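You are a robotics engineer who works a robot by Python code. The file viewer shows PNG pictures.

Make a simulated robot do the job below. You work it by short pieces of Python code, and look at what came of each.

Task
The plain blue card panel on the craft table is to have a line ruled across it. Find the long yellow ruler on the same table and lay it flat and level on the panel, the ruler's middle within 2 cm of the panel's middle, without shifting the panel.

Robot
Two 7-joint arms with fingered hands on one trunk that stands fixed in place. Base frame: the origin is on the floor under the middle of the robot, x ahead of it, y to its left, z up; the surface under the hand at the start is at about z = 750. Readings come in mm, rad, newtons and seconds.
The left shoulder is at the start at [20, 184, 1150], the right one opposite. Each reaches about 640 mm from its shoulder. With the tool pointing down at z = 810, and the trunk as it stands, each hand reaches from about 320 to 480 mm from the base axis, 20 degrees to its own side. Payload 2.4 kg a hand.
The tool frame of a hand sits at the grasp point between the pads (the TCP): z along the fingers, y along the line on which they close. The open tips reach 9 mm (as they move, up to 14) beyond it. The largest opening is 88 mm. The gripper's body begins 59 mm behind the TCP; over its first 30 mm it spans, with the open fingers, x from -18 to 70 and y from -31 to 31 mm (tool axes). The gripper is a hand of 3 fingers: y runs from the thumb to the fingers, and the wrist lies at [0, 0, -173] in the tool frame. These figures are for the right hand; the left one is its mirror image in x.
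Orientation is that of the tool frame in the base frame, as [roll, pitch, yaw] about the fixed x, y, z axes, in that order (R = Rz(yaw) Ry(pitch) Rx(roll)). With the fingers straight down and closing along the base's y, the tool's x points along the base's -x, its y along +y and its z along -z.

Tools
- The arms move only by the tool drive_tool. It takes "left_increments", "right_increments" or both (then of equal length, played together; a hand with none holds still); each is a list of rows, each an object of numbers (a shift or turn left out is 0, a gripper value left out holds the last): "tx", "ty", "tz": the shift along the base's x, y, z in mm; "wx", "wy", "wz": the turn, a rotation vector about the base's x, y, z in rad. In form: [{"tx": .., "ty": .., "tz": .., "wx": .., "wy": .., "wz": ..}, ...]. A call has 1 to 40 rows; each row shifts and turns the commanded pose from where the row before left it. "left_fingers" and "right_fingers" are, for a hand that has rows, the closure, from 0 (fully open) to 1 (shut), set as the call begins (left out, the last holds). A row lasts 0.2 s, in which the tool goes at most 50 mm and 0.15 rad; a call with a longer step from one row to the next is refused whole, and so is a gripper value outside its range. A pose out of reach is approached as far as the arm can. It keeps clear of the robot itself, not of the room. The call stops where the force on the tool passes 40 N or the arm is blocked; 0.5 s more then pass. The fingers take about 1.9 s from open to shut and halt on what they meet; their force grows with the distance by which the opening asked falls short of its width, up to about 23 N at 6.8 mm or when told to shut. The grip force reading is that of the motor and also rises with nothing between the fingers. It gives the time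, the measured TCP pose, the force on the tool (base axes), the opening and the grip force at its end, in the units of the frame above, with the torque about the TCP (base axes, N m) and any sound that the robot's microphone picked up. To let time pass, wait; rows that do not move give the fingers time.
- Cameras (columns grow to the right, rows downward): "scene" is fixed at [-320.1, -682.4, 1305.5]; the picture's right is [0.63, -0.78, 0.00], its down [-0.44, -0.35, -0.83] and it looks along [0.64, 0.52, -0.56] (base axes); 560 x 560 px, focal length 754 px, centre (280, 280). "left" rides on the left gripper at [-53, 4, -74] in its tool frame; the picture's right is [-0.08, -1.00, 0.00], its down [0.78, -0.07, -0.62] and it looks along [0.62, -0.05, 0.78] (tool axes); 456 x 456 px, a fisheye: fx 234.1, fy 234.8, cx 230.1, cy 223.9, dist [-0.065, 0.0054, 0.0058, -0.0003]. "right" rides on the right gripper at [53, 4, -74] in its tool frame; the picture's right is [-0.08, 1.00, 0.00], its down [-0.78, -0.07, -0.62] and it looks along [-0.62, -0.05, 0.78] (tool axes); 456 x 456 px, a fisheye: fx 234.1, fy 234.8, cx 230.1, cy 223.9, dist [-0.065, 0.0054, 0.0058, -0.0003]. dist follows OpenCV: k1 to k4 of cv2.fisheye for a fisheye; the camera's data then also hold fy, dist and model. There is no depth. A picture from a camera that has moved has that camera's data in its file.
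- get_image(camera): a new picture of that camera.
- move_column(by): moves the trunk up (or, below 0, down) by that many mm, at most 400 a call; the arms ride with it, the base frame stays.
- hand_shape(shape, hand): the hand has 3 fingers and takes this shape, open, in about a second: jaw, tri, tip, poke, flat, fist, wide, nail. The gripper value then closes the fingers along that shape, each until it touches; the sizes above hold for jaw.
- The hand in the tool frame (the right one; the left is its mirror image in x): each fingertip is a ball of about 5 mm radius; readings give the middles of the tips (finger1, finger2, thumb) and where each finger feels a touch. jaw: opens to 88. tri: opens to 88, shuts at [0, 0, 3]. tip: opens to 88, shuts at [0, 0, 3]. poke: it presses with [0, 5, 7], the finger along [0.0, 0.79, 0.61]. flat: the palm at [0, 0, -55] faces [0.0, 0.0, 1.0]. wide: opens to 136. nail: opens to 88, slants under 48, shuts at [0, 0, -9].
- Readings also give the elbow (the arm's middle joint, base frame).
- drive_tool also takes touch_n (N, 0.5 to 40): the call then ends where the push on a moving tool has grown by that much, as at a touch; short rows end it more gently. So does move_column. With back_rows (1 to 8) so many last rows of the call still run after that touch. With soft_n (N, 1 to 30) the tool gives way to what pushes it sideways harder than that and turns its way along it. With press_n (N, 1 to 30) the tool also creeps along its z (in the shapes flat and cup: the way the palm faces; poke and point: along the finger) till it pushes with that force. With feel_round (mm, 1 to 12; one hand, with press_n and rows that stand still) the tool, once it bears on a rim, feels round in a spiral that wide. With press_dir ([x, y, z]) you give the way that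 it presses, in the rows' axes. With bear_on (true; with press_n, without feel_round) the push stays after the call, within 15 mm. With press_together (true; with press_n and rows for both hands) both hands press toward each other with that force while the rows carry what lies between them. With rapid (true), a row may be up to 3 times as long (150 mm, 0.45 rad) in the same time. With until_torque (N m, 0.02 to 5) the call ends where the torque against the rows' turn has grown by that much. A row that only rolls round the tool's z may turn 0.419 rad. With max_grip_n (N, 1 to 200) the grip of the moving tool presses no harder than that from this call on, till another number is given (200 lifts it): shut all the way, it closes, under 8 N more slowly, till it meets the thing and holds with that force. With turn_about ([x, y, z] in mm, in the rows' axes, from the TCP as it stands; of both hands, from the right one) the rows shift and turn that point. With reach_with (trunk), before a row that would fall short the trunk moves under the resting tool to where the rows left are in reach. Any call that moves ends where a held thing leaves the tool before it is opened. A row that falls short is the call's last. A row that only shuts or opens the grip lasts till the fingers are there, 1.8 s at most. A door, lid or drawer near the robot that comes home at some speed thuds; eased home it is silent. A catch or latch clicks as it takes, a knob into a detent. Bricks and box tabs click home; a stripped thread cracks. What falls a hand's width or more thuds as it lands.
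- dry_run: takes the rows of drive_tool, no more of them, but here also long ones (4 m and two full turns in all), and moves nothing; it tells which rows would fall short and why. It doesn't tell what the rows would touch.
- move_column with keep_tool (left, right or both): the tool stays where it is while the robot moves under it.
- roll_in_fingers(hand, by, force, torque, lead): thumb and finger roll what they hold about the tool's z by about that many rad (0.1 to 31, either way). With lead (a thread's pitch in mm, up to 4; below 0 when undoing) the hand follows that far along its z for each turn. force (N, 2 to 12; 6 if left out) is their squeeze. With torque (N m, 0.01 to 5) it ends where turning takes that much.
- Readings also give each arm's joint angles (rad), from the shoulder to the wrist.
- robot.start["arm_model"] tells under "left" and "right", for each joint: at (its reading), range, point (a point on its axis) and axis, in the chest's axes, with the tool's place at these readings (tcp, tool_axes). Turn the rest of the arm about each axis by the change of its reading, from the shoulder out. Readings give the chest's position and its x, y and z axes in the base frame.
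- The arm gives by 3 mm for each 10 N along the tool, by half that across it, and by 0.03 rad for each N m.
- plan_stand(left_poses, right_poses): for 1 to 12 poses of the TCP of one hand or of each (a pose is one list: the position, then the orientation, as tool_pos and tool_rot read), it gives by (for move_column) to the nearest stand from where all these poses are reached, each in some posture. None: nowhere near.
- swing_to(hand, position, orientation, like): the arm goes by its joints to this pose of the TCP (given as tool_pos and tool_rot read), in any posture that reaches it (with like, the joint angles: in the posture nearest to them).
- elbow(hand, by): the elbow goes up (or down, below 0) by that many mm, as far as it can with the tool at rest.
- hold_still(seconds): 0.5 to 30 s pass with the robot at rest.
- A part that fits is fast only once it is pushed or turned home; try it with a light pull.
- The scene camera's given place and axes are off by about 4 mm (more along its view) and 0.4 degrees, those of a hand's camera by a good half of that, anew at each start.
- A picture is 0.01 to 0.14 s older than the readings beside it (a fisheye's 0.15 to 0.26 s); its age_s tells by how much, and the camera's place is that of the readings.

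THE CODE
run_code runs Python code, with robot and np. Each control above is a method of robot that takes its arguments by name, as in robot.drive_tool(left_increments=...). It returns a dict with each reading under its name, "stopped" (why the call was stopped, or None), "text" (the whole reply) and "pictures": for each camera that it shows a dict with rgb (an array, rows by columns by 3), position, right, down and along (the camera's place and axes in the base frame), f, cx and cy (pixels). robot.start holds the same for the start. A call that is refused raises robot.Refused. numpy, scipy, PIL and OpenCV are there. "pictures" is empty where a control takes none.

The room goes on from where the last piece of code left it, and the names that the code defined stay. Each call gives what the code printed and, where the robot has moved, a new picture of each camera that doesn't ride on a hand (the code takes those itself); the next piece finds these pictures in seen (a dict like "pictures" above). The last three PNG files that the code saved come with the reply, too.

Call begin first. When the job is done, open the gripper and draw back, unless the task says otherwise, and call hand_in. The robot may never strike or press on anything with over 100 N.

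Request:
begin()

```text
The code runs in /workdir/runs/start0.
t: 0.0
left_tool_pos: [275.4, -18.6, 979.2]
left_tool_rot: [-3.14, -0.001, -3.139]
left_ft_force: [-0.1, -0.1, 0.0]
left_torque: [0.01, -0.01, 0.0]
left_gripper_width: 88.0
left_finger_force: 0.1
left_shape: jaw
left_fingertips: [[-7.9, 47.9, 2.4], [8.0, 49.3, 3.4], [0.4, -50.0, 2.7]]
left_joint angles: [1.934, 0.126, 1.21, 1.81, 1.868, 1.199, -0.007]
left_elbow: [247.1, 189.2, 1224.7]
right_tool_pos: [218.8, -242.0, 1016.4]
right_tool_rot: [-3.14, 0.0, -3.141]
right_ft_force: [0.1, 0.2, 0.4]
right_torque: [0.01, -0.03, -0.01]
right_gripper_width: 88.0
right_finger_force: 0.0
right_shape: jaw
right_fingertips: [[8.3, 49.1, 4.0], [-8.6, 49.0, 4.2], [-0.5, -50.2, 2.6]]
right_joint angles: [2.951, 0.272, -0.18, 2.428, -0.473, -0.52, -1.386]
right_elbow: [90.1, -254.6, 1367.3]
trunk travel left (down, up): [-363.0, 467.0]
chest position: [-0.1, -0.2, 1151.2]
chest axes: [[1.0, 0.0002, -0.0002], [-0.0002, 1.0, 0.0001], [0.0002, -0.0001, 1.0]]
at 0 s; pictures: scene
```

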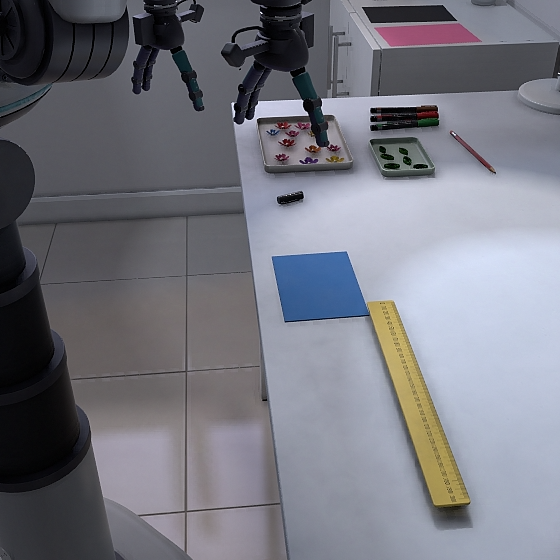

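```python
from PIL import Image
import cv2
print(robot.start.keys())
P=robot.start['pictures']['scene']
print({k:v for k,v in P.items() if k!='rgb'})
def ray(P,u,v):
    if 'dist' in P and P.get('dist') is not None:
        K=np.array([[P['f'],0,P['cx']],[0,P.get('fy',P['f']),P['cy']],[0,0,1.]])
        x,y=cv2.fisheye.undistortPoints(np.array([[[u,v]]],float),K,np.array(P['dist'],float))[0,0]
    else:
        x=(u-P['cx'])/P['f'];y=(v-P['cy'])/P['f']
    d=x*np.array(P['right'])+y*np.array(P['down'])+np.array(P['along'])
    return d/np.linalg.norm(d)
def hit(P,u,v,z):
    d=ray(P,u,v);p=np.array(P['position'],float)
    return p+d*(z-p[2])/d[2]
for n,uv in dict(p1=(272,256),p2=(346,251),p3=(368,315),p4=(285,321),r1=(368,302),r2=(393,300),r3=(470,503),r4=(434,506),e1=(232,103),e2=(285,558)).items():
    print(n,hit(P,*uv,750).round(1))
Image.fromarray(P['rgb']).crop((240,220,520,560)).resize((1120,1360),Image.BICUBIC).save('s.png')
for c in ['left','right']:
    r=robot.get_image(camera=c)
    Q=r['pictures'][c]
    print({k:v for k,v in Q.items() if k!='rgb'})
    Image.fromarray(Q['rgb']).resize((912,912),Image.BICUBIC).save(c+'.png')
print(robot.start['arm_model'])
```

```text
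dict_keys(['stopped', 'text', 't', 'left_tool_pos', 'left_tool_rot', 'left_ft_force', 'left_torque', 'left_gripper_width', 'left_finger_force', 'left_shape', 'left_fingertips', 'left_joint angles', 'left_elbow', 'right_tool_pos', 'right_tool_rot', 'right_ft_force', 'right_torque', 'right_gripper_width', 'right_finger_force', 'right_shape', 'right_fingertips', 'right_joint angles', 'right_elbow', 'trunk travel left (down, up)', 'chest position', 'chest axes', 'pictures', 'arm_model'])
{'position': array([-320.1, -682.4, 1305.5]), 'right': array([ 0.6312, -0.7756,  0.    ]), 'down': array([-0.4357, -0.3545, -0.8273]), 'along': array([ 0.6417,  0.5222, -0.5617]), 'f': 753.7, 'cx': 280.0, 'cy': 280.0, 'age_s': 0.087}
p1 [ 353.2 -120.3  750. ]
p2 [ 428.2 -191.8  750. ]
p3 [ 323.4 -298.1  750. ]
p4 [ 249.6 -226.6  750. ]
r1 [ 346.2 -282.9  750. ]
r2 [ 369.7 -305.   750. ]
r3 [ 142.7 -529.6  750. ]
r4 [ 119.  -505.8  750. ]
e1 [744.  307.7 750. ]
e2 [  -9.2 -434.8  750. ]
{'position': array([ 327.1,  -14.1, 1053.9]), 'right': array([ 8.500e-02, -9.964e-01, -4.000e-04]), 'down': array([-0.7817, -0.067 ,  0.62  ]), 'along': array([-0.6179, -0.0524, -0.7845]), 'f': 234.1, 'cx': 230.1, 'cy': 223.9, 'fy': 234.8, 'dist': array([-0.065 ,  0.0054,  0.0058, -0.0003]), 'model': 'fisheye', 'age_s': 0.202}
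{'position': array([ 166.5, -235.7, 1091.2]), 'right': array([ 0.0858,  0.9963, -0.0022]), 'down': array([ 0.781 , -0.0659,  0.621 ]), 'along': array([ 0.6186, -0.055 , -0.7838]), 'f': 234.1, 'cx': 230.1, 'cy': 223.9, 'fy': 234.8, 'dist': array([-0.065 ,  0.0054,  0.0058, -0.0003]), 'model': 'fisheye', 'age_s': 0.198}
{'left': {'at': [1.93348, 0.12531, 1.21021, 1.80956, 1.86837, 1.19922, -0.00768], 'range': [[-1.15192, 2.96706], [-0.40143, 2.56563], [-2.56563, 2.56563], [0.03491, 2.51327], [-2.86234, 2.86234], [-2.00713, 2.00713], [-3.00197, 3.00197]], 'point': [[19.7, 123.3, 0.2], [19.7, 184.4, 0.2], [86.3, 193.4, 25.5], [247.8, 190.0, 76.9], [273.4, 121.6, 58.4], [274.7, -18.3, 3.9], [274.8, -18.2, -51.1]], 'axis': [[0.0, -1.0, 0.0001], [-0.355, 0.0001, 0.9349], [-0.9275, -0.1251, -0.3522], [0.2909, 0.35, -0.8904], [-0.0086, 0.9316, 0.3633], [1.0, 0.0088, 0.001], [-0.001, -0.0003, 1.0]], 'slides': [False, False, False, False, False, False, False], 'tcp': [274.9, -18.2, -169.2], 'tool_axes': [[-1.0, -0.0011, -0.001], [-0.0011, 1.0, 0.0003], [0.001, 0.0003, -1.0]]}, 'right': {'at': [2.95083, 0.27192, -0.17907, 2.42793, -0.47246, -0.51976, -1.38632], 'range': [[-1.15192, 2.96706], [-0.40143, 2.56563], [-2.56563, 2.56563], [0.03491, 2.51327], [-2.86234, 2.86234], [-2.00713, 2.00713], [-3.00197, 3.00197]], 'point': [[19.7, -123.1, 0.2], [19.7, -184.2, 0.2], [32.8, -203.5, 68.1], [88.5, -252.9, 220.4], [145.1, -254.5, 170.7], [218.4, -240.9, 40.4], [218.4, -240.9, -14.6]], 'axis': [[0.0, -1.0, 0.0001], [0.9819, 0.0, -0.1895], [0.1825, -0.2684, 0.9458], [0.2249, 0.9479, 0.2256], [0.4885, 0.0907, -0.8678], [0.1834, -0.983, 0.0005], [0.0002, -0.0005, -1.0]], 'slides': [False, False, False, False, False, False, False], 'tcp': [218.5, -241.0, -132.7], 'tool_axes': [[-1.0, 0.0, -0.0002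], [0.0, 1.0, -0.0005], [0.0002, -0.0005, -1.0]]}}
at 0 s; pictures: s.png, left.png, right.png
```

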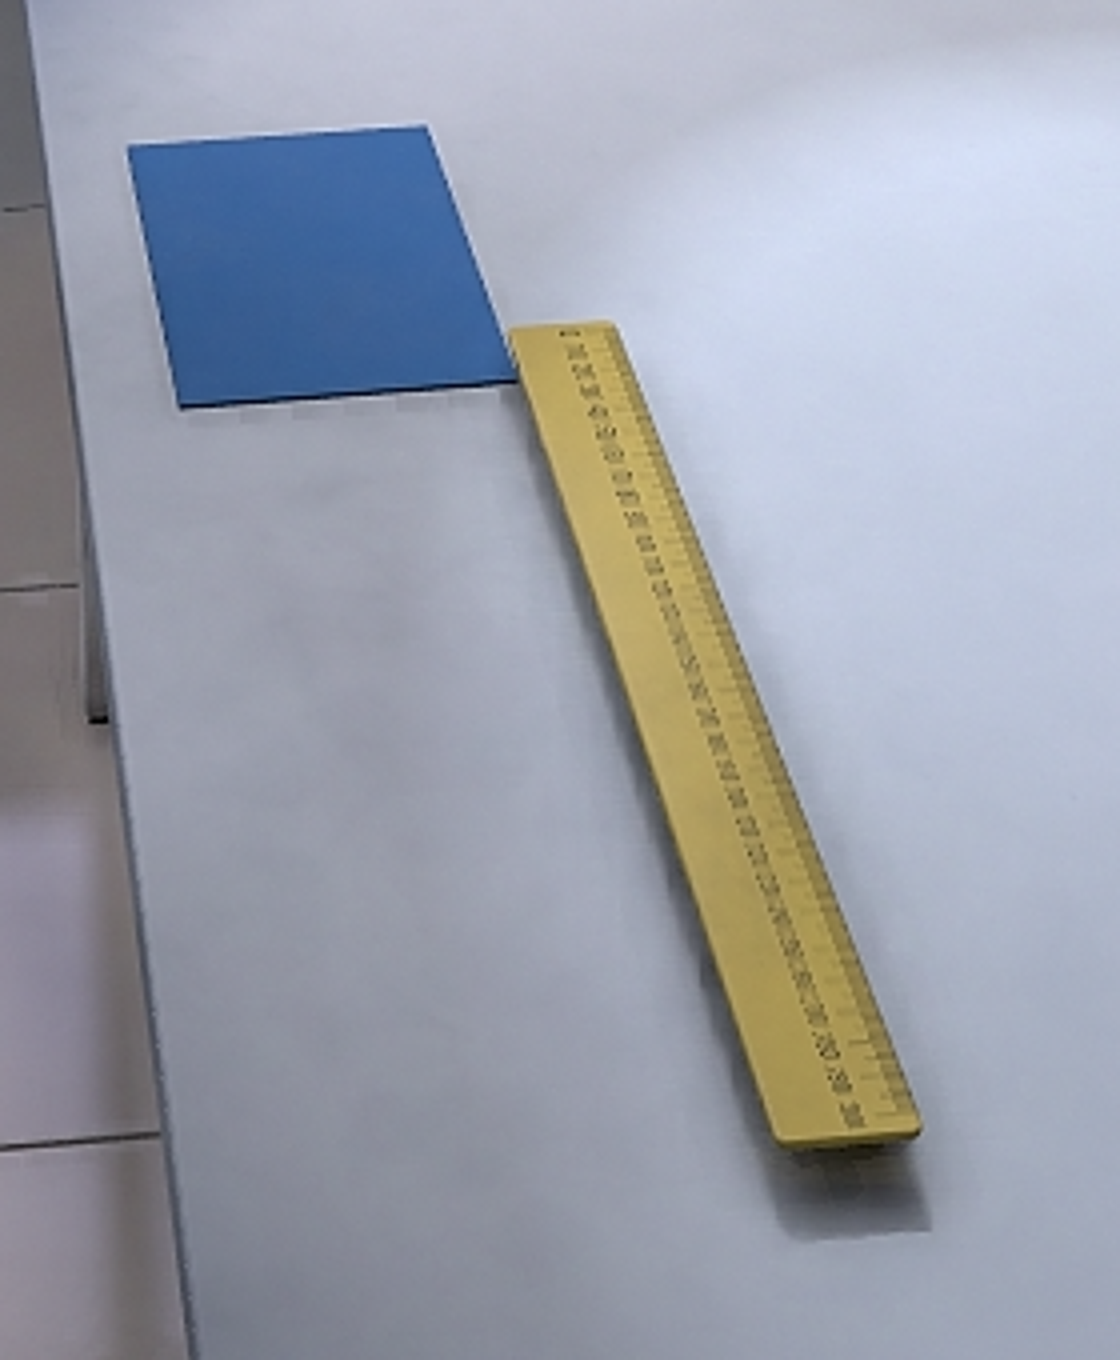

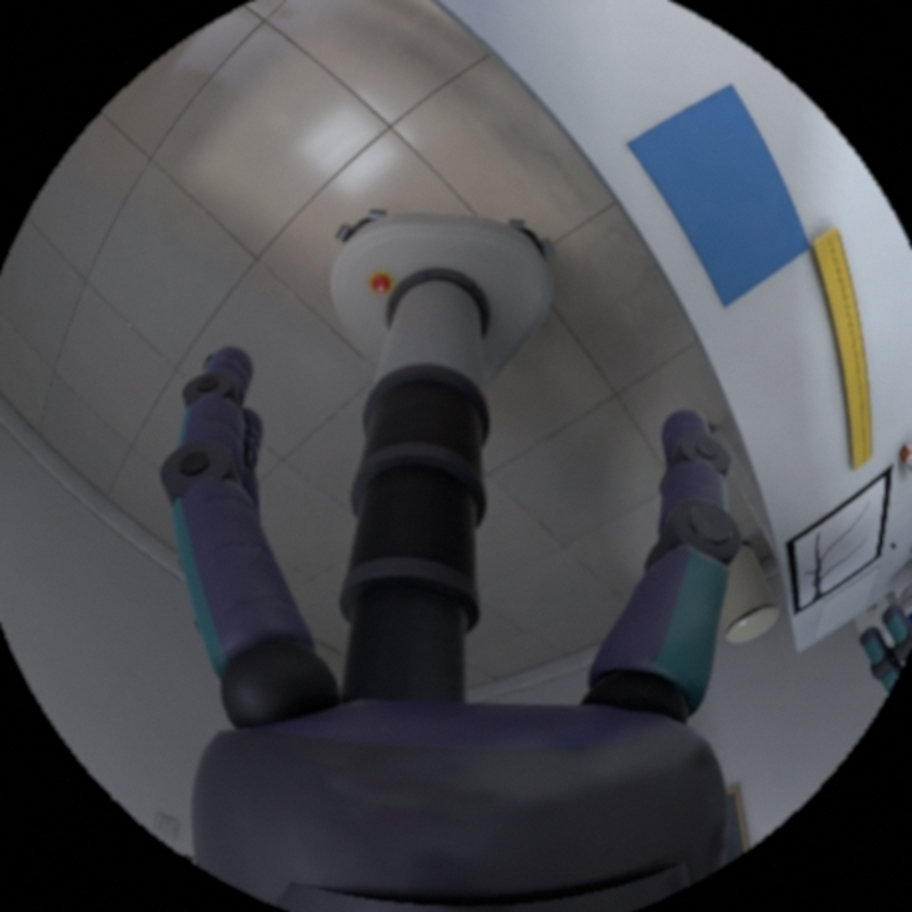

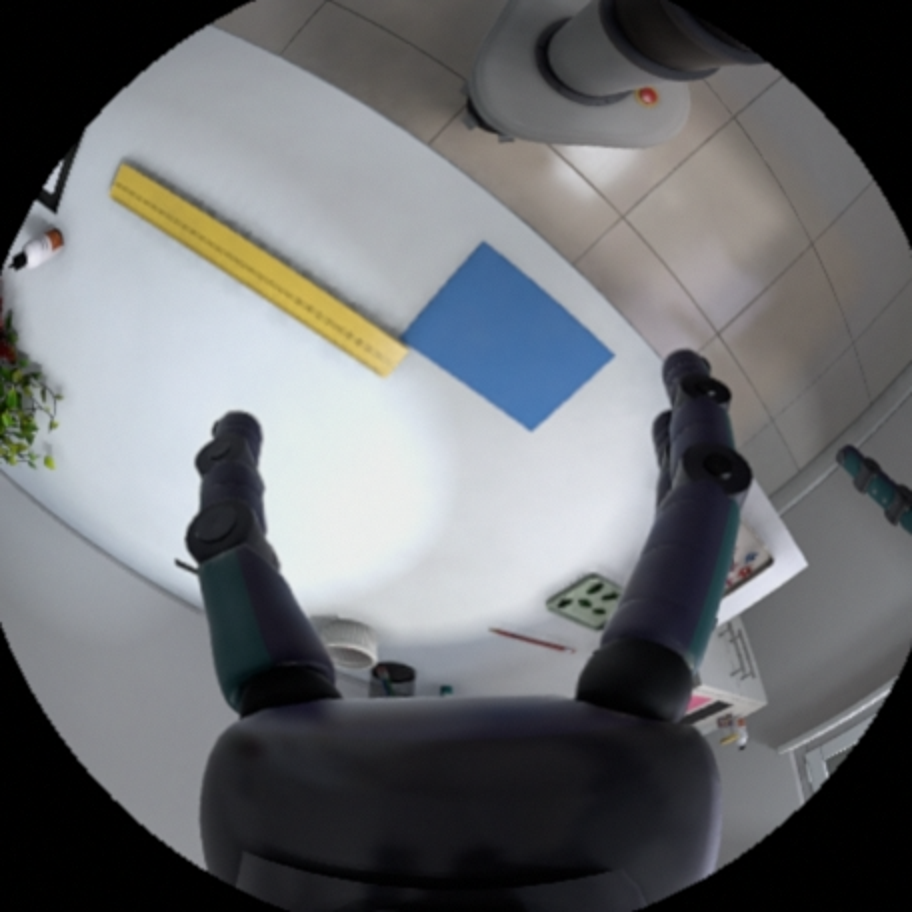

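```python
L=robot.get_image(camera='left')['pictures']['left']; R=robot.get_image(camera='right')['pictures']['right']
def tri(obs):
    A=np.zeros((3,3));b=np.zeros(3)
    for C,u,v in obs:
        d=ray(C,u,v);M=np.eye(3)-np.outer(d,d);A+=M;b+=M@np.array(C['position'])
    x=np.linalg.solve(A,b)
    return x.round(1),[round(float(np.linalg.norm(np.cross(x-np.array(C['position']),ray(C,u,v)))),1) for C,u,v in obs]
S=lambda u,v:(P,240+(u+.5)/4-.5,220+(v+.5)/4-.5)
H=lambda C,u,v:(C,(u+.5)/2-.5,(v+.5)/2-.5)
pts=dict(p1=[S(127,146),H(R,615,355),H(L,628,145)],p2=[S(428,126),H(R,533,431),H(L,732,85)],p3=[S(520,381),H(R,402,339),H(L,811,246)],p4=[S(180,406),H(R,484,241),H(L,726,306)],
r1=[S(508,326),H(R,408,350),H(L,813,241)],r2=[S(613,320),H(R,386,378),H(L,836,228)],r3=[S(922,1132),H(R,109,193),H(L,872,460)],r4=[S(777,1142),H(R,122,163),H(L,854,470)])
for k,o in pts.items(): print(k,tri(o),tri(o[:2]))
Image.fromarray(P['rgb']).crop((410,460,490,540)).resize((960,960),Image.BICUBIC).save('s.png')
```

```text
p1 (array([ 346.4, -121.7,  752.4]), [2.7, 0.9, 1.9]) (array([ 345.5, -123.5,  754.5]), [1.6, 1.6])
p2 (array([ 421.6, -193.7,  751.8]), [3.4, 1.9, 1.6]) (array([ 422.8, -193.7,  751.6]), [2.6, 2.6])
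p3 (array([ 321. , -298.9,  751.2]), [2.6, 2.2, 0.8]) (array([ 322.6, -298.6,  749.7]), [2.3, 2.3])
p4 (array([ 245.6, -226.9,  751.6]), [1.9, 1.4, 0.6]) (array([ 245.5, -227.3,  752.2]), [1.6, 1.6])
r1 (array([ 326. , -290.9,  763.6]), [2.9, 1.6, 2.0]) (array([ 324.6, -292. ,  766.5]), [1.9, 1.9])
r2 (array([ 347.8, -313.6,  764.5]), [3.5, 1.0, 2.6]) (array([ 349.1, -314.1,  764.7]), [2.2, 2.2])
r3 (array([ 126.5, -532.4,  766.3]), [3.1, 2.0, 1.4]) (array([ 127.4, -532.7,  765.8]), [2.5, 2.5])
r4 (array([ 106. , -509.1,  764.2]), [2.2, 0.9, 2.0]) (array([ 106.1, -509.6,  765.6]), [1.3, 1.3])
at 0 s; pictures: s.png
```

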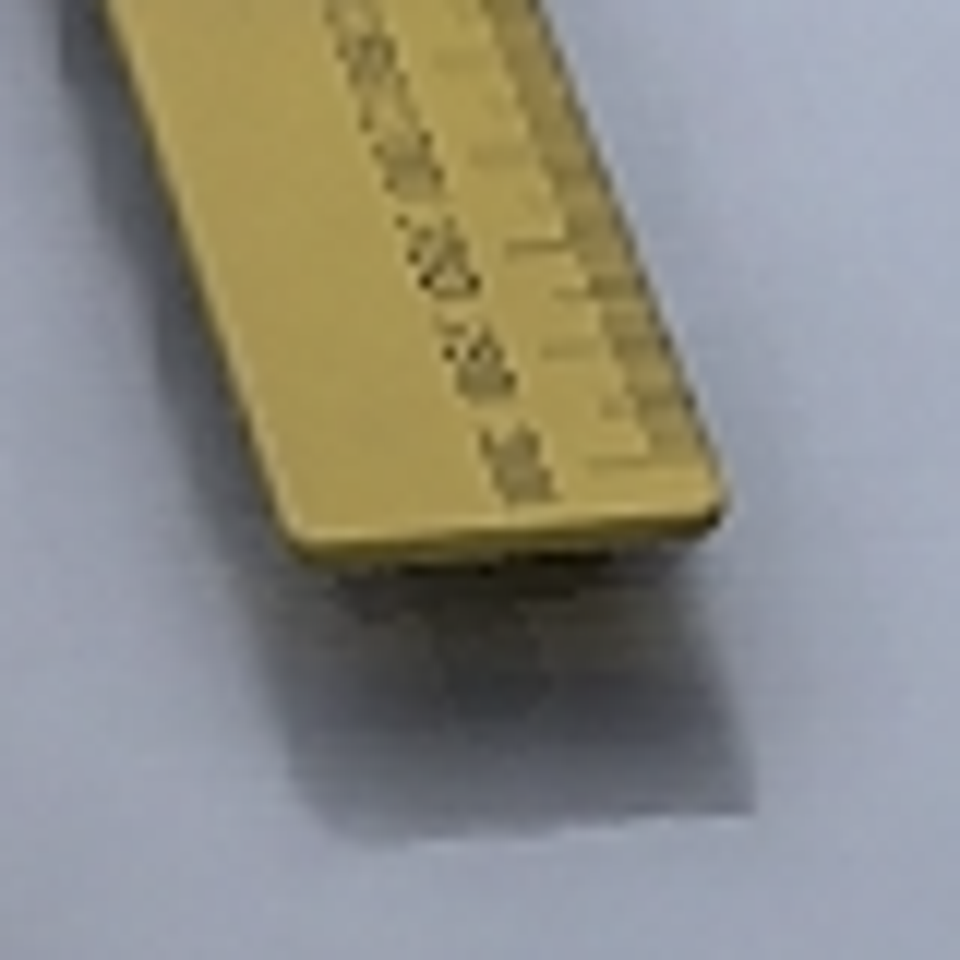

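```python
from scipy.spatial.transform import Rotation as Rot
def state():
    return robot.get_image(camera='right')
r=state(); print(r.keys())
def Rdown(yaw): return Rot.from_euler('z',yaw,degrees=True)*Rot.from_euler('xyz',[np.pi,0,np.pi])
def pose(p,Rr): return list(map(float,p))+list(map(float,Rr.as_euler('xyz')))
print(robot.plan_stand(right_poses=[pose([226,-411,755],Rdown(45)),pose([334,-210,755],Rdown(45)),pose([226,-411,850],Rdown(45)),pose([334,-210,850],Rdown(45))])['text'])
def rows_to(p0,R0,p1,R1,step=25,astep=0.1,n=None):
    d=np.array(p1,float)-np.array(p0,float); w=(R1*R0.inv()).as_rotvec()
    if n is None: n=int(max(1,np.ceil(np.linalg.norm(d)/step),np.ceil(np.linalg.norm(w)/astep)))
    return [dict(tx=d[0]/n,ty=d[1]/n,tz=d[2]/n,wx=w[0]/n,wy=w[1]/n,wz=w[2]/n) for _ in range(n)]
p0=np.array(robot.start['right_tool_pos']);R0=Rot.from_euler('xyz',robot.start['right_tool_rot'])
for p,y in [([200,-300,810],-45),([200,-330,810],-20),([200,-330,810],0),([226,-411,830],45)]:
    print(p,y,robot.dry_run(right_increments=rows_to(p0,R0,p,Rdown(y)))['text'])
```

```text
dict_keys(['stopped', 'text', 'taken', 'pictures'])
by: -100.0
[200, -300, 810] -45 every row is in reach
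right fingertips at the last pose, as now bent (base frame): [[229.0, -258.0, 807.0], [240.0, -270.0, 807.0], [164.0, -334.0, 808.0]]
[200, -330, 810] -20 every row is in reach
right fingertips at the last pose, as now bent (base frame): [[209.0, -280.0, 807.0], [224.0, -286.0, 807.0], [183.0, -376.0, 808.0]]
[200, -330, 810] 0 every row is in reach
right fingertips at the last pose, as now bent (base frame): [[192.0, -280.0, 807.0], [208.0, -280.0, 807.0], [200.0, -379.0, 808.0]]
[226, -411, 830] 45 every row is in reach
right fingertips at the last pose, as now bent (base frame): [[186.0, -381.0, 827.0], [197.0, -370.0, 827.0], [262.0, -446.0, 828.0]]
at 0 s; pictures: scene
```

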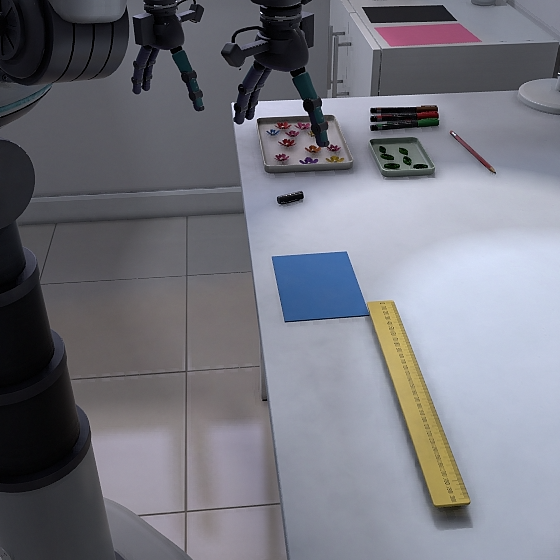

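```python
last=robot.move_column(by=-80); print(last['text'])
def cur(): return np.array(last['right_tool_pos'],float),Rot.from_euler('xyz',last['right_tool_rot'])
def brief(r):
    print({k:(np.round(r[k],3).tolist() if not isinstance(r[k],(str,type(None))) else r[k]) for k in ['stopped','right_tool_pos','right_tool_rot','right_ft_force','right_torque','right_gripper_width','right_finger_force','right_joint angles','right_elbow'] if k in r})
def go(p,Rr,step=25,astep=0.1,**kw):
    global last
    p0,R0=cur()
    last=robot.drive_tool(right_increments=rows_to(p0,R0,p,Rr,step,astep),**kw); brief(last); return last
def snap(c='right',name=None,s=2):
    Q=robot.get_image(camera=c)['pictures'][c]
    im=Image.fromarray(Q['rgb']); im.resize((im.width*s,im.height*s),Image.BICUBIC).save((name or c)+'.png'); return Q
p0,R0=cur()
print(robot.dry_run(right_increments=rows_to(p0,R0,[170,-330,800],Rdown(-35)))['text'])
go([170,-330,800],Rdown(-35))
R1=snap(s=3)
```

```text
t: 1.5
left_tool_pos: [274.7, -17.8, 900.1]
left_tool_rot: [-3.14, -0.001, -3.139]
left_ft_force: [-0.2, -0.6, 0.1]
left_torque: [0.04, 0.02, 0.01]
left_gripper_width: 88.0
left_finger_force: 0.0
left_shape: jaw
left_fingertips: [[-7.9, 47.9, 2.4], [8.0, 49.3, 3.4], [0.4, -50.0, 2.7]]
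left_joint angles: [1.932, 0.126, 1.213, 1.81, 1.866, 1.203, -0.005]
left_elbow: [246.6, 190.1, 1144.8]
right_tool_pos: [217.8, -241.4, 936.0]
right_tool_rot: [-3.14, 0.0, -3.141]
right_ft_force: [1.1, 0.0, 1.1]
right_torque: [-0.02, 0.01, 0.01]
right_gripper_width: 88.0
right_finger_force: 0.0
right_shape: jaw
right_fingertips: [[8.3, 49.1, 4.0], [-8.6, 49.0, 4.2], [-0.5, -50.2, 2.6]]
right_joint angles: [2.951, 0.272, -0.178, 2.428, -0.473, -0.52, -1.386]
right_elbow: [88.0, -252.5, 1288.8]
trunk travel left (down, up): [-283.0, 547.0]
chest position: [0.2, -0.4, 1070.3]
chest axes: [[1.0, 0.0, -0.0003], [0.0, 1.0, 0.0001], [0.0003, -0.0001, 1.0]]
every row is in reach
right fingertips at the last pose, as now bent (base frame): [[193.0, -285.0, 797.0], [206.0, -294.0, 797.0], [142.0, -371.0, 798.0]]
{'stopped': None, 'right_tool_pos': [171.5, -330.4, 801.1], 'right_tool_rot': [3.138, 0.002, 2.534], 'right_ft_force': [-0.7, 0.5, 0.0], 'right_torque': [0.01, -0.02, 0.0], 'right_gripper_width': 88.0, 'right_finger_force': 0.1, 'right_joint angles': [2.37, 0.543, -0.55, 2.33, -0.482, 0.11, -1.236], 'right_elbow': [173.6, -318.4, 1196.2]}
at 3 s; pictures: scene, right.png
```

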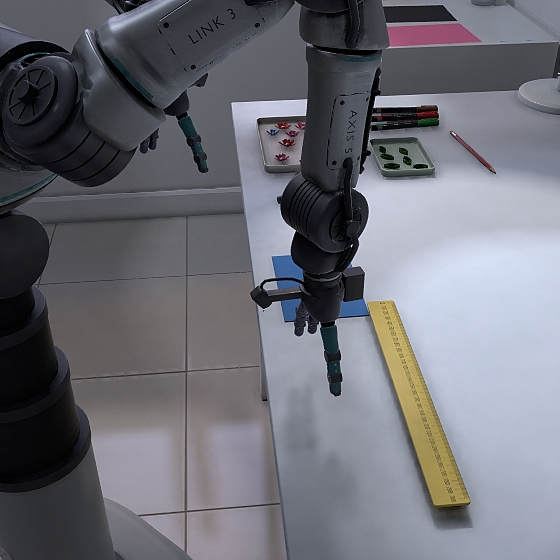

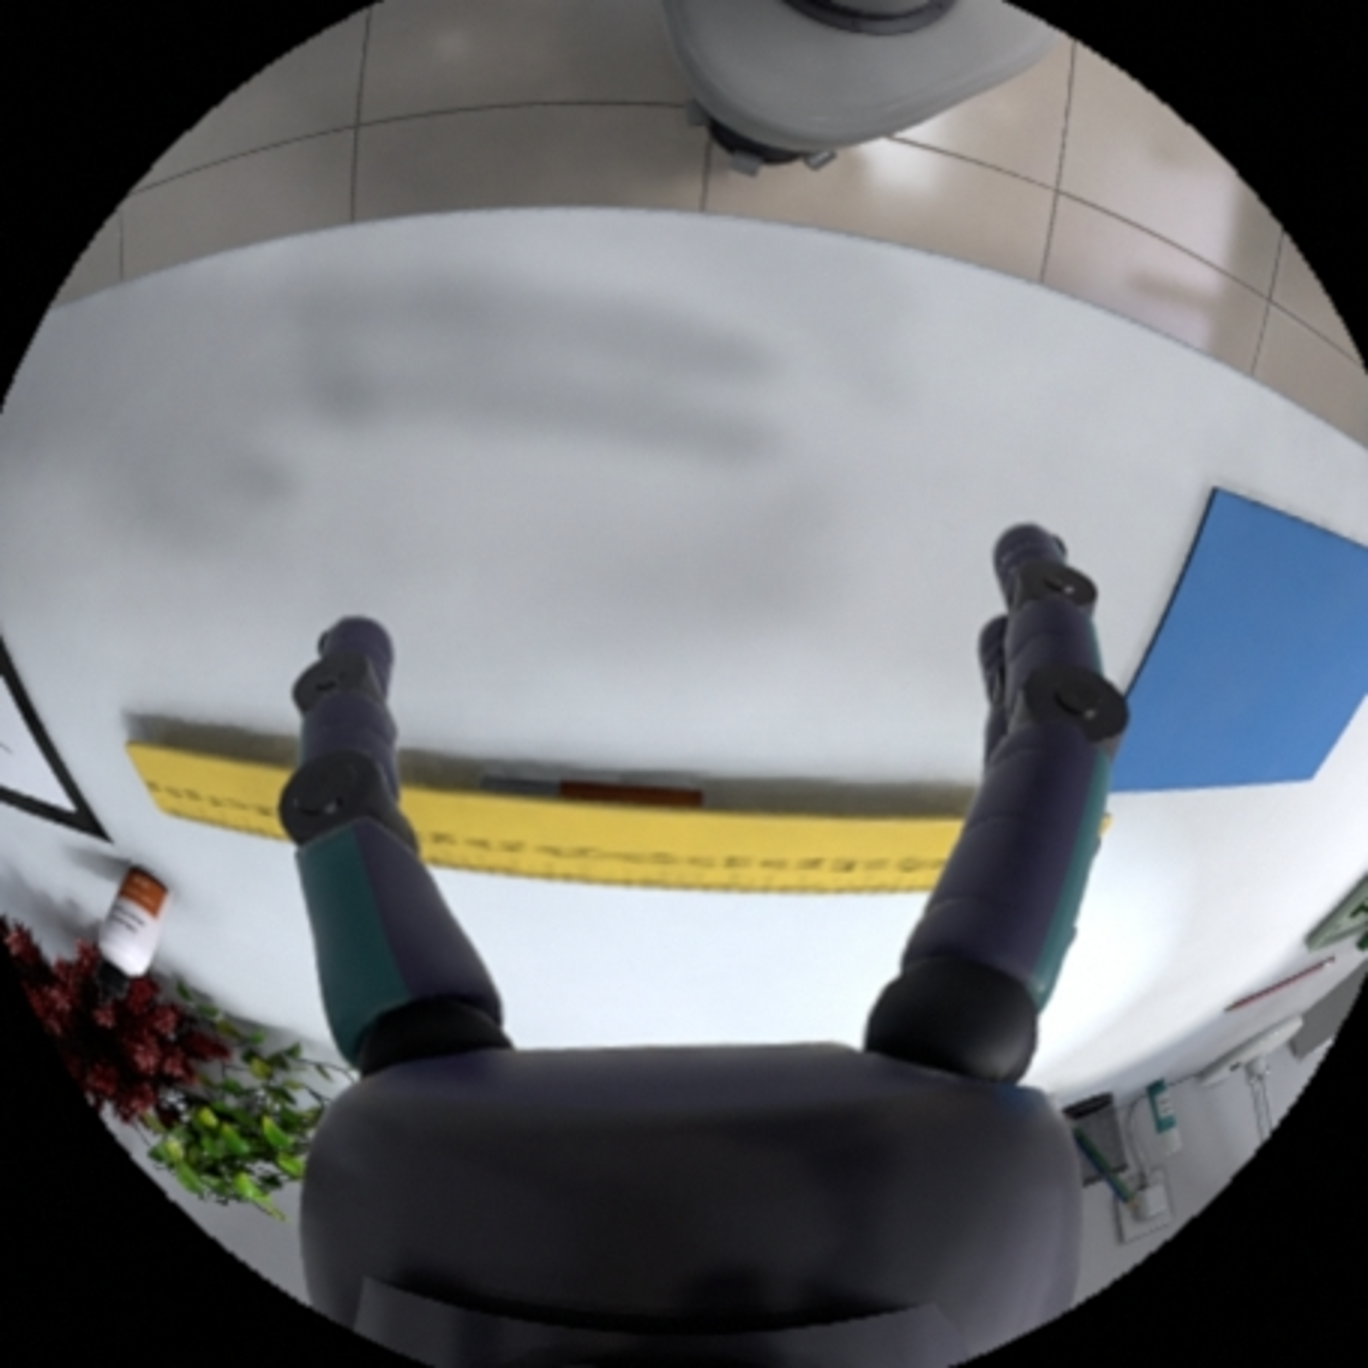

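```python
go([160,-340,775],Rdown(-42),step=10)
R2=snap(s=3)
Image.fromarray(R2['rgb']).crop((120,240,320,340)).resize((1400,700),Image.BICUBIC).save('crop.png')
```

```text
{'stopped': None, 'right_tool_pos': [158.7, -339.9, 773.7], 'right_tool_rot': [-3.135, -0.005, 2.407], 'right_ft_force': [0.5, 0.3, 1.0], 'right_torque': [-0.01, 0.01, -0.02], 'right_gripper_width': 88.0, 'right_finger_force': 0.0, 'right_joint angles': [2.246, 0.62, -0.529, 2.271, -0.438, 0.178, -1.194], 'right_elbow': [180.6, -333.3, 1167.2]}
at 5 s; pictures: scene, right.png, crop.png
```

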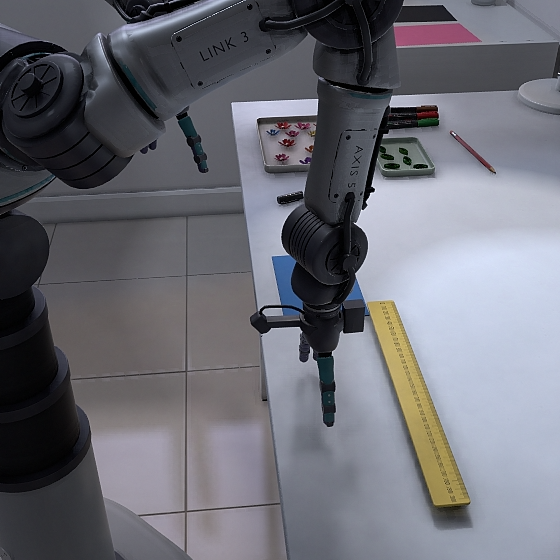

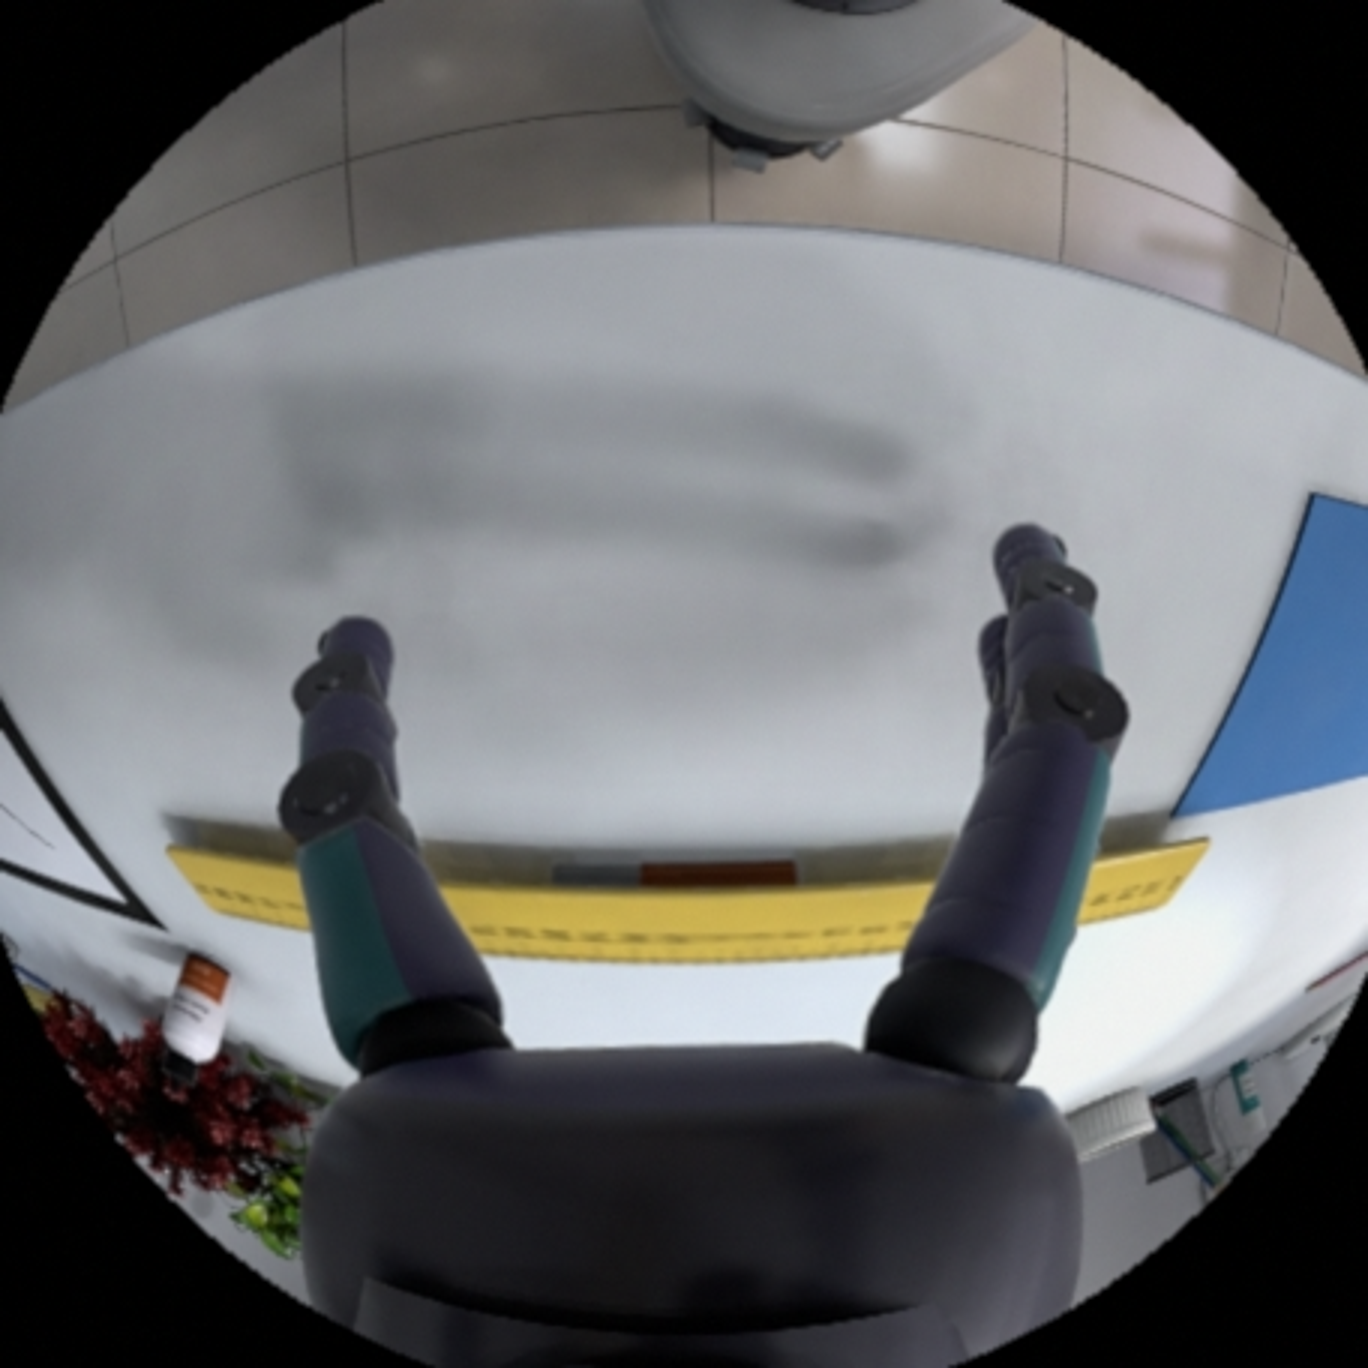

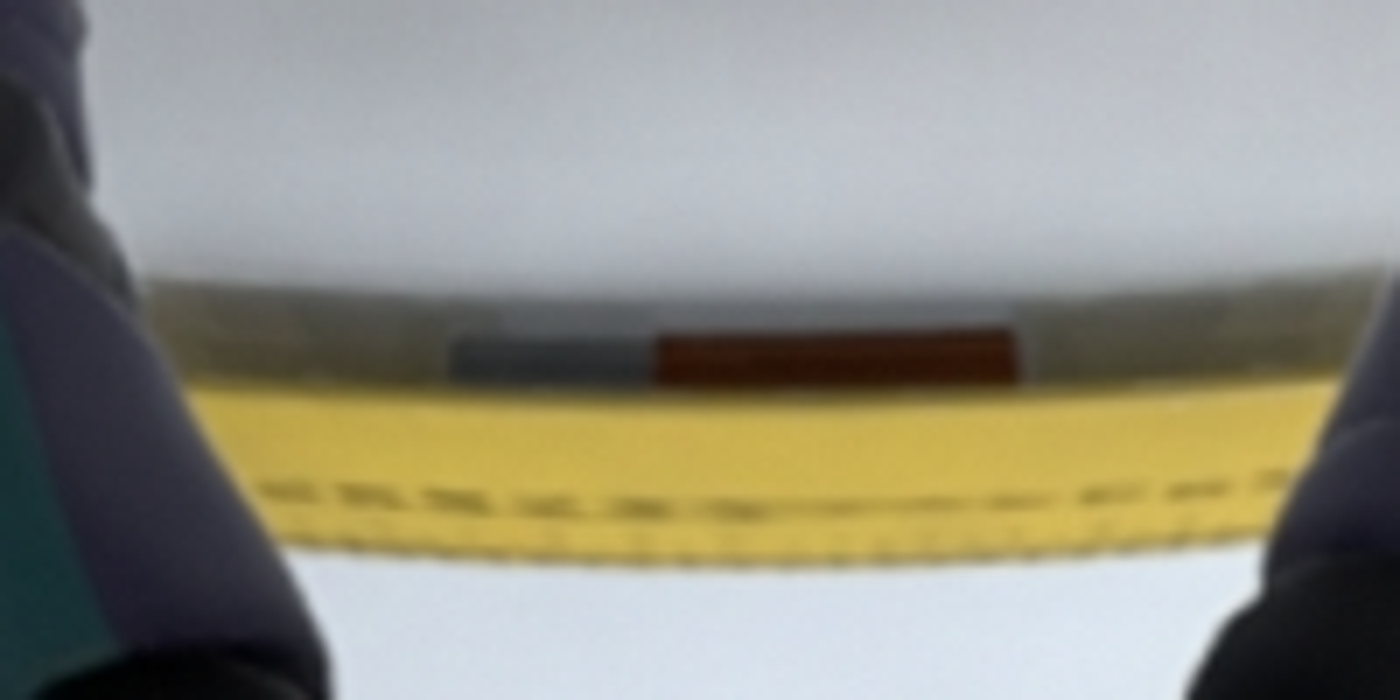

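```python
C=lambda Q,u,v,s=3:(Q,(u+.5)/s-.5,(v+.5)/s-.5)
print('eraser',tri([C(R1,561,781),C(R2,641,864)]),tri([C(R1,702,792),C(R2,795,861)]))
for uv in [(553,866),(795,861)]: print(hit(*C(R2,*uv),750.5))
print('r4',tri([C(R1,126,744),C(R2,167,848),S(777,1142)]))
print('r1',tri([C(R2,1209,840),S(508,326),H(R,408,350)]))
go([160,-340,830],Rdown(-42),step=20)
for c in [0.3,0.45,0.55,0.64,0.7]:
    last=robot.drive_tool(right_increments=[{}],right_fingers=c)
    print(c,last['right_gripper_width'],last['right_fingertips'])
    if c==0.64: snap(s=2)
```

```text
eraser (array([ 231.6, -438.2,  720.5]), [1.1, 1.1]) (array([ 267.5, -406.8,  718.3]), [0.8, 0.8])
[ 191.38170231 -422.72807768  750.5       ]
[ 231.50740056 -380.88066479  750.5       ]
r4 (array([ 104.7, -509. ,  763.2]), [1.0, 4.7, 3.8])
r1 (array([ 327.1, -292.1,  760.3]), [4.0, 4.8, 1.1])
{'stopped': None, 'right_tool_pos': [160.3, -339.5, 830.5], 'right_tool_rot': [3.136, -0.003, 2.405], 'right_ft_force': [-0.9, 0.9, -0.4], 'right_torque': [-0.01, -0.03, 0.0], 'right_gripper_width': 88.0, 'right_finger_force': 0.1, 'right_joint angles': [2.578, 0.541, -0.681, 2.384, -0.482, 0.002, -1.196], 'right_elbow': [143.2, -320.9, 1225.2]}
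0.3 61.1 [[8.3, 35.4, 4.4], [-8.2, 35.9, 3.9], [0.0, -35.4, 3.2]]
0.45 47.2 [[8.4, 28.8, 3.3], [-7.5, 28.3, 2.5], [-0.1, -30.4, 3.6]]
0.55 39.7 [[8.0, 25.5, 3.1], [-8.5, 25.3, 2.6], [0.0, -24.5, 1.9]]
0.64 33.2 [[7.7, 22.1, 3.0], [-7.7, 22.8, 2.3], [-0.3, -20.8, 1.8]]
0.7 26.8 [[8.1, 17.4, 2.6], [-8.2, 18.0, 3.2], [0.3, -18.3, 2.2]]
at 11 s; pictures: scene, right.png
```

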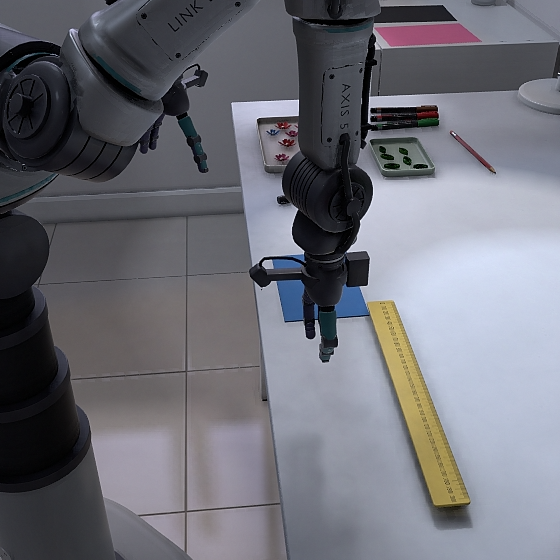

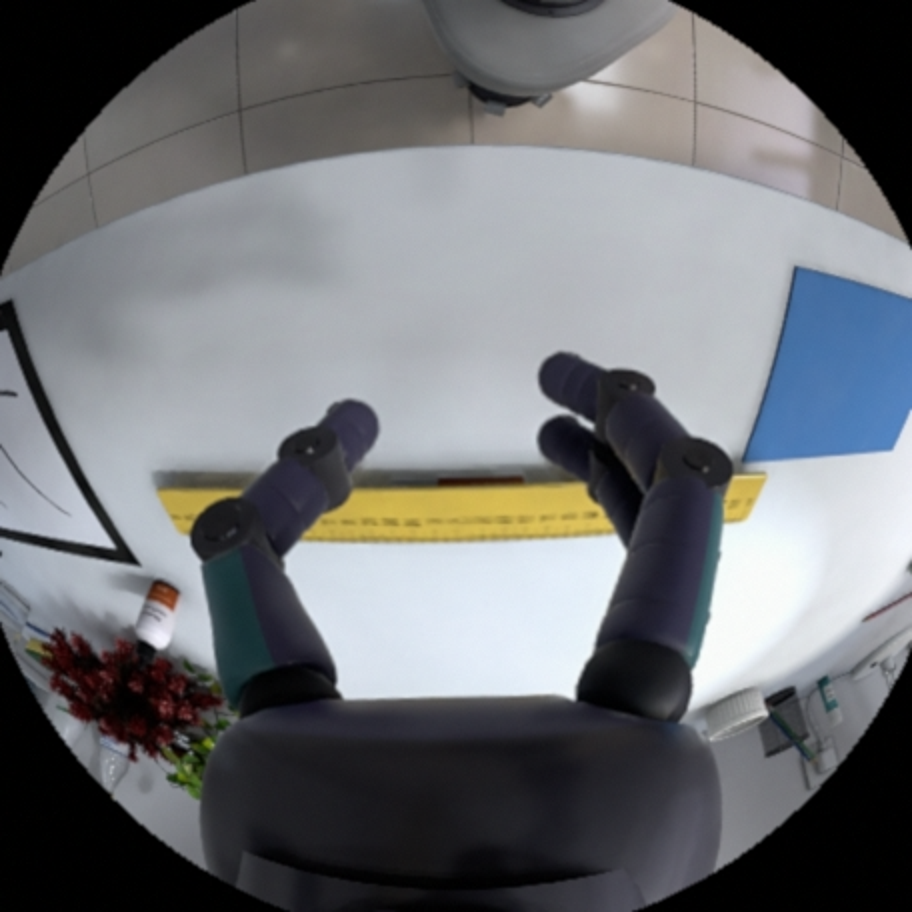

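```python
last=robot.drive_tool(right_increments=[{}],right_fingers=0.9)
go([190,-345,790],Rdown(45),step=20)
go([190,-345,768],Rdown(45),step=10)
last=robot.drive_tool(right_increments=[{'tz':-1}]*16,touch_n=2.0); print(last['text'])
last=robot.hold_still(seconds=0.6); print(last['text'])
```

```text
{'stopped': None, 'right_tool_pos': [190.9, -344.9, 792.1], 'right_tool_rot': [3.14, 0.008, -2.356], 'right_ft_force': [0.3, -0.7, 0.0], 'right_torque': [-0.01, -0.04, -0.02], 'right_gripper_width': 8.9, 'right_finger_force': 0.0, 'right_joint angles': [2.318, 0.565, -0.511, 2.201, -1.222, 0.052, -1.876], 'right_elbow': [179.4, -324.5, 1185.6]}
{'stopped': None, 'right_tool_pos': [188.3, -345.7, 766.8], 'right_tool_rot': [3.141, -0.004, -2.358], 'right_ft_force': [0.0, 1.3, -0.3], 'right_torque': [0.0, -0.02, 0.02], 'right_gripper_width': 8.9, 'right_finger_force': 0.2, 'right_joint angles': [2.131, 0.499, -0.487, 2.145, -1.145, 0.188, -1.881], 'right_elbow': [205.6, -309.8, 1158.7]}
t: 19.4
left_tool_pos: [274.5, -17.8, 899.6]
left_tool_rot: [-3.14, -0.001, -3.139]
left_ft_force: [0.2, -0.1, -0.1]
left_torque: [-0.02, 0.05, 0.01]
left_gripper_width: 88.0
left_finger_force: 0.0
left_shape: jaw
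left_fingertips: [[-7.9, 47.9, 2.4], [8.0, 49.3, 3.4], [0.4, -50.0, 2.7]]
left_joint angles: [1.929, 0.124, 1.211, 1.81, 1.864, 1.201, -0.005]
left_elbow: [246.6, 190.1, 1144.8]
right_tool_pos: [189.2, -344.7, 758.7]
right_tool_rot: [3.141, -0.004, -2.358]
right_ft_force: [0.6, -0.2, 1.0]
right_torque: [-0.01, -0.02, 0.01]
right_gripper_width: 9.0
right_finger_force: 0.1
right_shape: jaw
right_fingertips: [[7.7, 9.0, 2.5], [-8.6, 9.0, 2.9], [0.6, -9.7, 3.7]]
right_touch: [-, -, [-0.6, -10.5, 8.7]]
right_joint angles: [2.089, 0.501, -0.468, 2.121, -1.107, 0.201, -1.908]
right_elbow: [209.1, -310.8, 1152.6]
right joints allow a turn about the tool's z of: [6.283, -2.443]
trunk travel left (down, up): [-284.0, 546.0]
chest position: [0.1, -0.4, 1070.8]
chest axes: [[1.0, 0.0, -0.0002], [0.0, 1.0, 0.0001], [0.0002, -0.0001, 1.0]]
stopped in row 10 (right hand): the force on the tool changed by as much as was asked; the commanded pose now lies on the row's line, as far along as the tool got
t: 20.0
left_tool_pos: [274.5, -17.8, 899.7]
left_tool_rot: [-3.14, -0.001, -3.139]
left_ft_force: [0.6, 0.6, 0.4]
left_mean force: [-0.16, -0.36, -0.27]
left_torque: [-0.01, -0.04, 0.02]
left_gripper_width: 88.0
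left_finger_force: 0.1
left_shape: jaw
left_fingertips: [[-7.9, 47.9, 2.4], [8.0, 49.3, 3.4], [0.4, -50.0, 2.7]]
left_joint angles: [1.929, 0.124, 1.211, 1.81, 1.864, 1.201, -0.005]
left_elbow: [246.6, 190.1, 1144.8]
right_tool_pos: [189.2, -344.7, 758.8]
right_tool_rot: [3.141, -0.004, -2.358]
right_ft_force: [0.0, -1.7, 1.7]
right_mean force: [-0.51, 0.15, 1.09]
right_torque: [-0.07, -0.02, 0.0]
right_gripper_width: 9.3
right_finger_force: 0.0
right_shape: jaw
right_fingertips: [[7.7, 9.0, 2.5], [-8.6, 9.0, 2.9], [0.6, -9.7, 3.7]]
right_touch: [-, -, [0.1, -12.5, 8.6]]
right_joint angles: [2.089, 0.501, -0.468, 2.121, -1.107, 0.201, -1.908]
right_elbow: [209.1, -310.8, 1152.6]
trunk travel left (down, up): [-284.0, 546.0]
chest position: [0.1, -0.4, 1070.8]
chest axes: [[1.0, 0.0, -0.0002], [0.0, 1.0, 0.0], [0.0002, 0.0, 1.0]]
at 20 s; pictures: scene
```

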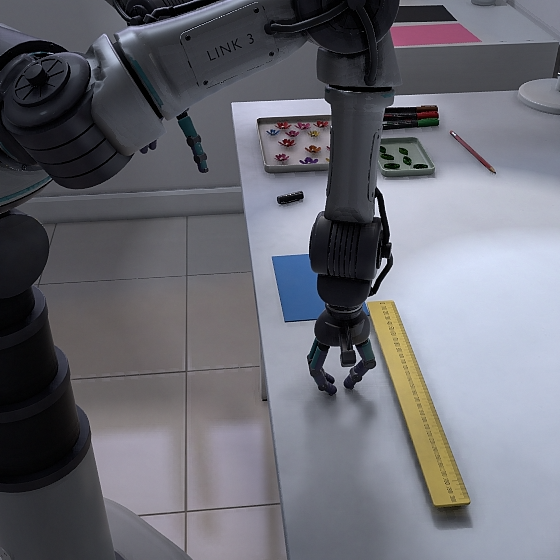

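```python
go([190,-345,810],Rdown(45),step=15)
go([350,-195,830],Rdown(45),step=25,right_fingers=0.0)
robot.hold_still(seconds=0.5)
R3=snap(name='a',s=3)
go([226,-411,830],Rdown(45),step=25)
robot.hold_still(seconds=0.5)
R4=snap(name='b',s=3)
```

```text
{'stopped': None, 'right_tool_pos': [189.7, -344.8, 810.0], 'right_tool_rot': [3.14, 0.0, -2.351], 'right_ft_force': [0.1, 0.7, 0.0], 'right_torque': [0.0, -0.01, -0.01], 'right_gripper_width': 10.8, 'right_finger_force': 0.0, 'right_joint angles': [2.475, 0.625, -0.525, 2.236, -1.239, -0.093, -1.913], 'right_elbow': [153.2, -334.6, 1201.1]}
{'stopped': None, 'right_tool_pos': [347.9, -194.0, 830.6], 'right_tool_rot': [-3.136, -0.006, -2.359], 'right_ft_force': [-0.8, -0.5, -0.2], 'right_torque': [0.01, -0.03, 0.04], 'right_gripper_width': 87.5, 'right_finger_force': 0.0, 'right_joint angles': [2.161, 0.333, 0.278, 1.747, -0.819, -0.597, -1.749], 'right_elbow': [224.8, -255.0, 1179.4]}
{'stopped': None, 'right_tool_pos': [227.6, -412.0, 829.2], 'right_tool_rot': [3.141, 0.008, -2.357], 'right_ft_force': [0.6, 0.4, -0.8], 'right_torque': [0.02, -0.01, 0.0], 'right_gripper_width': 87.5, 'right_finger_force': 0.0, 'right_joint angles': [2.749, 0.976, -0.489, 1.871, -1.033, -0.607, -2.375], 'right_elbow': [90.3, -389.7, 1175.9]}
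at 27 s; pictures: scene, a.png, b.png
```

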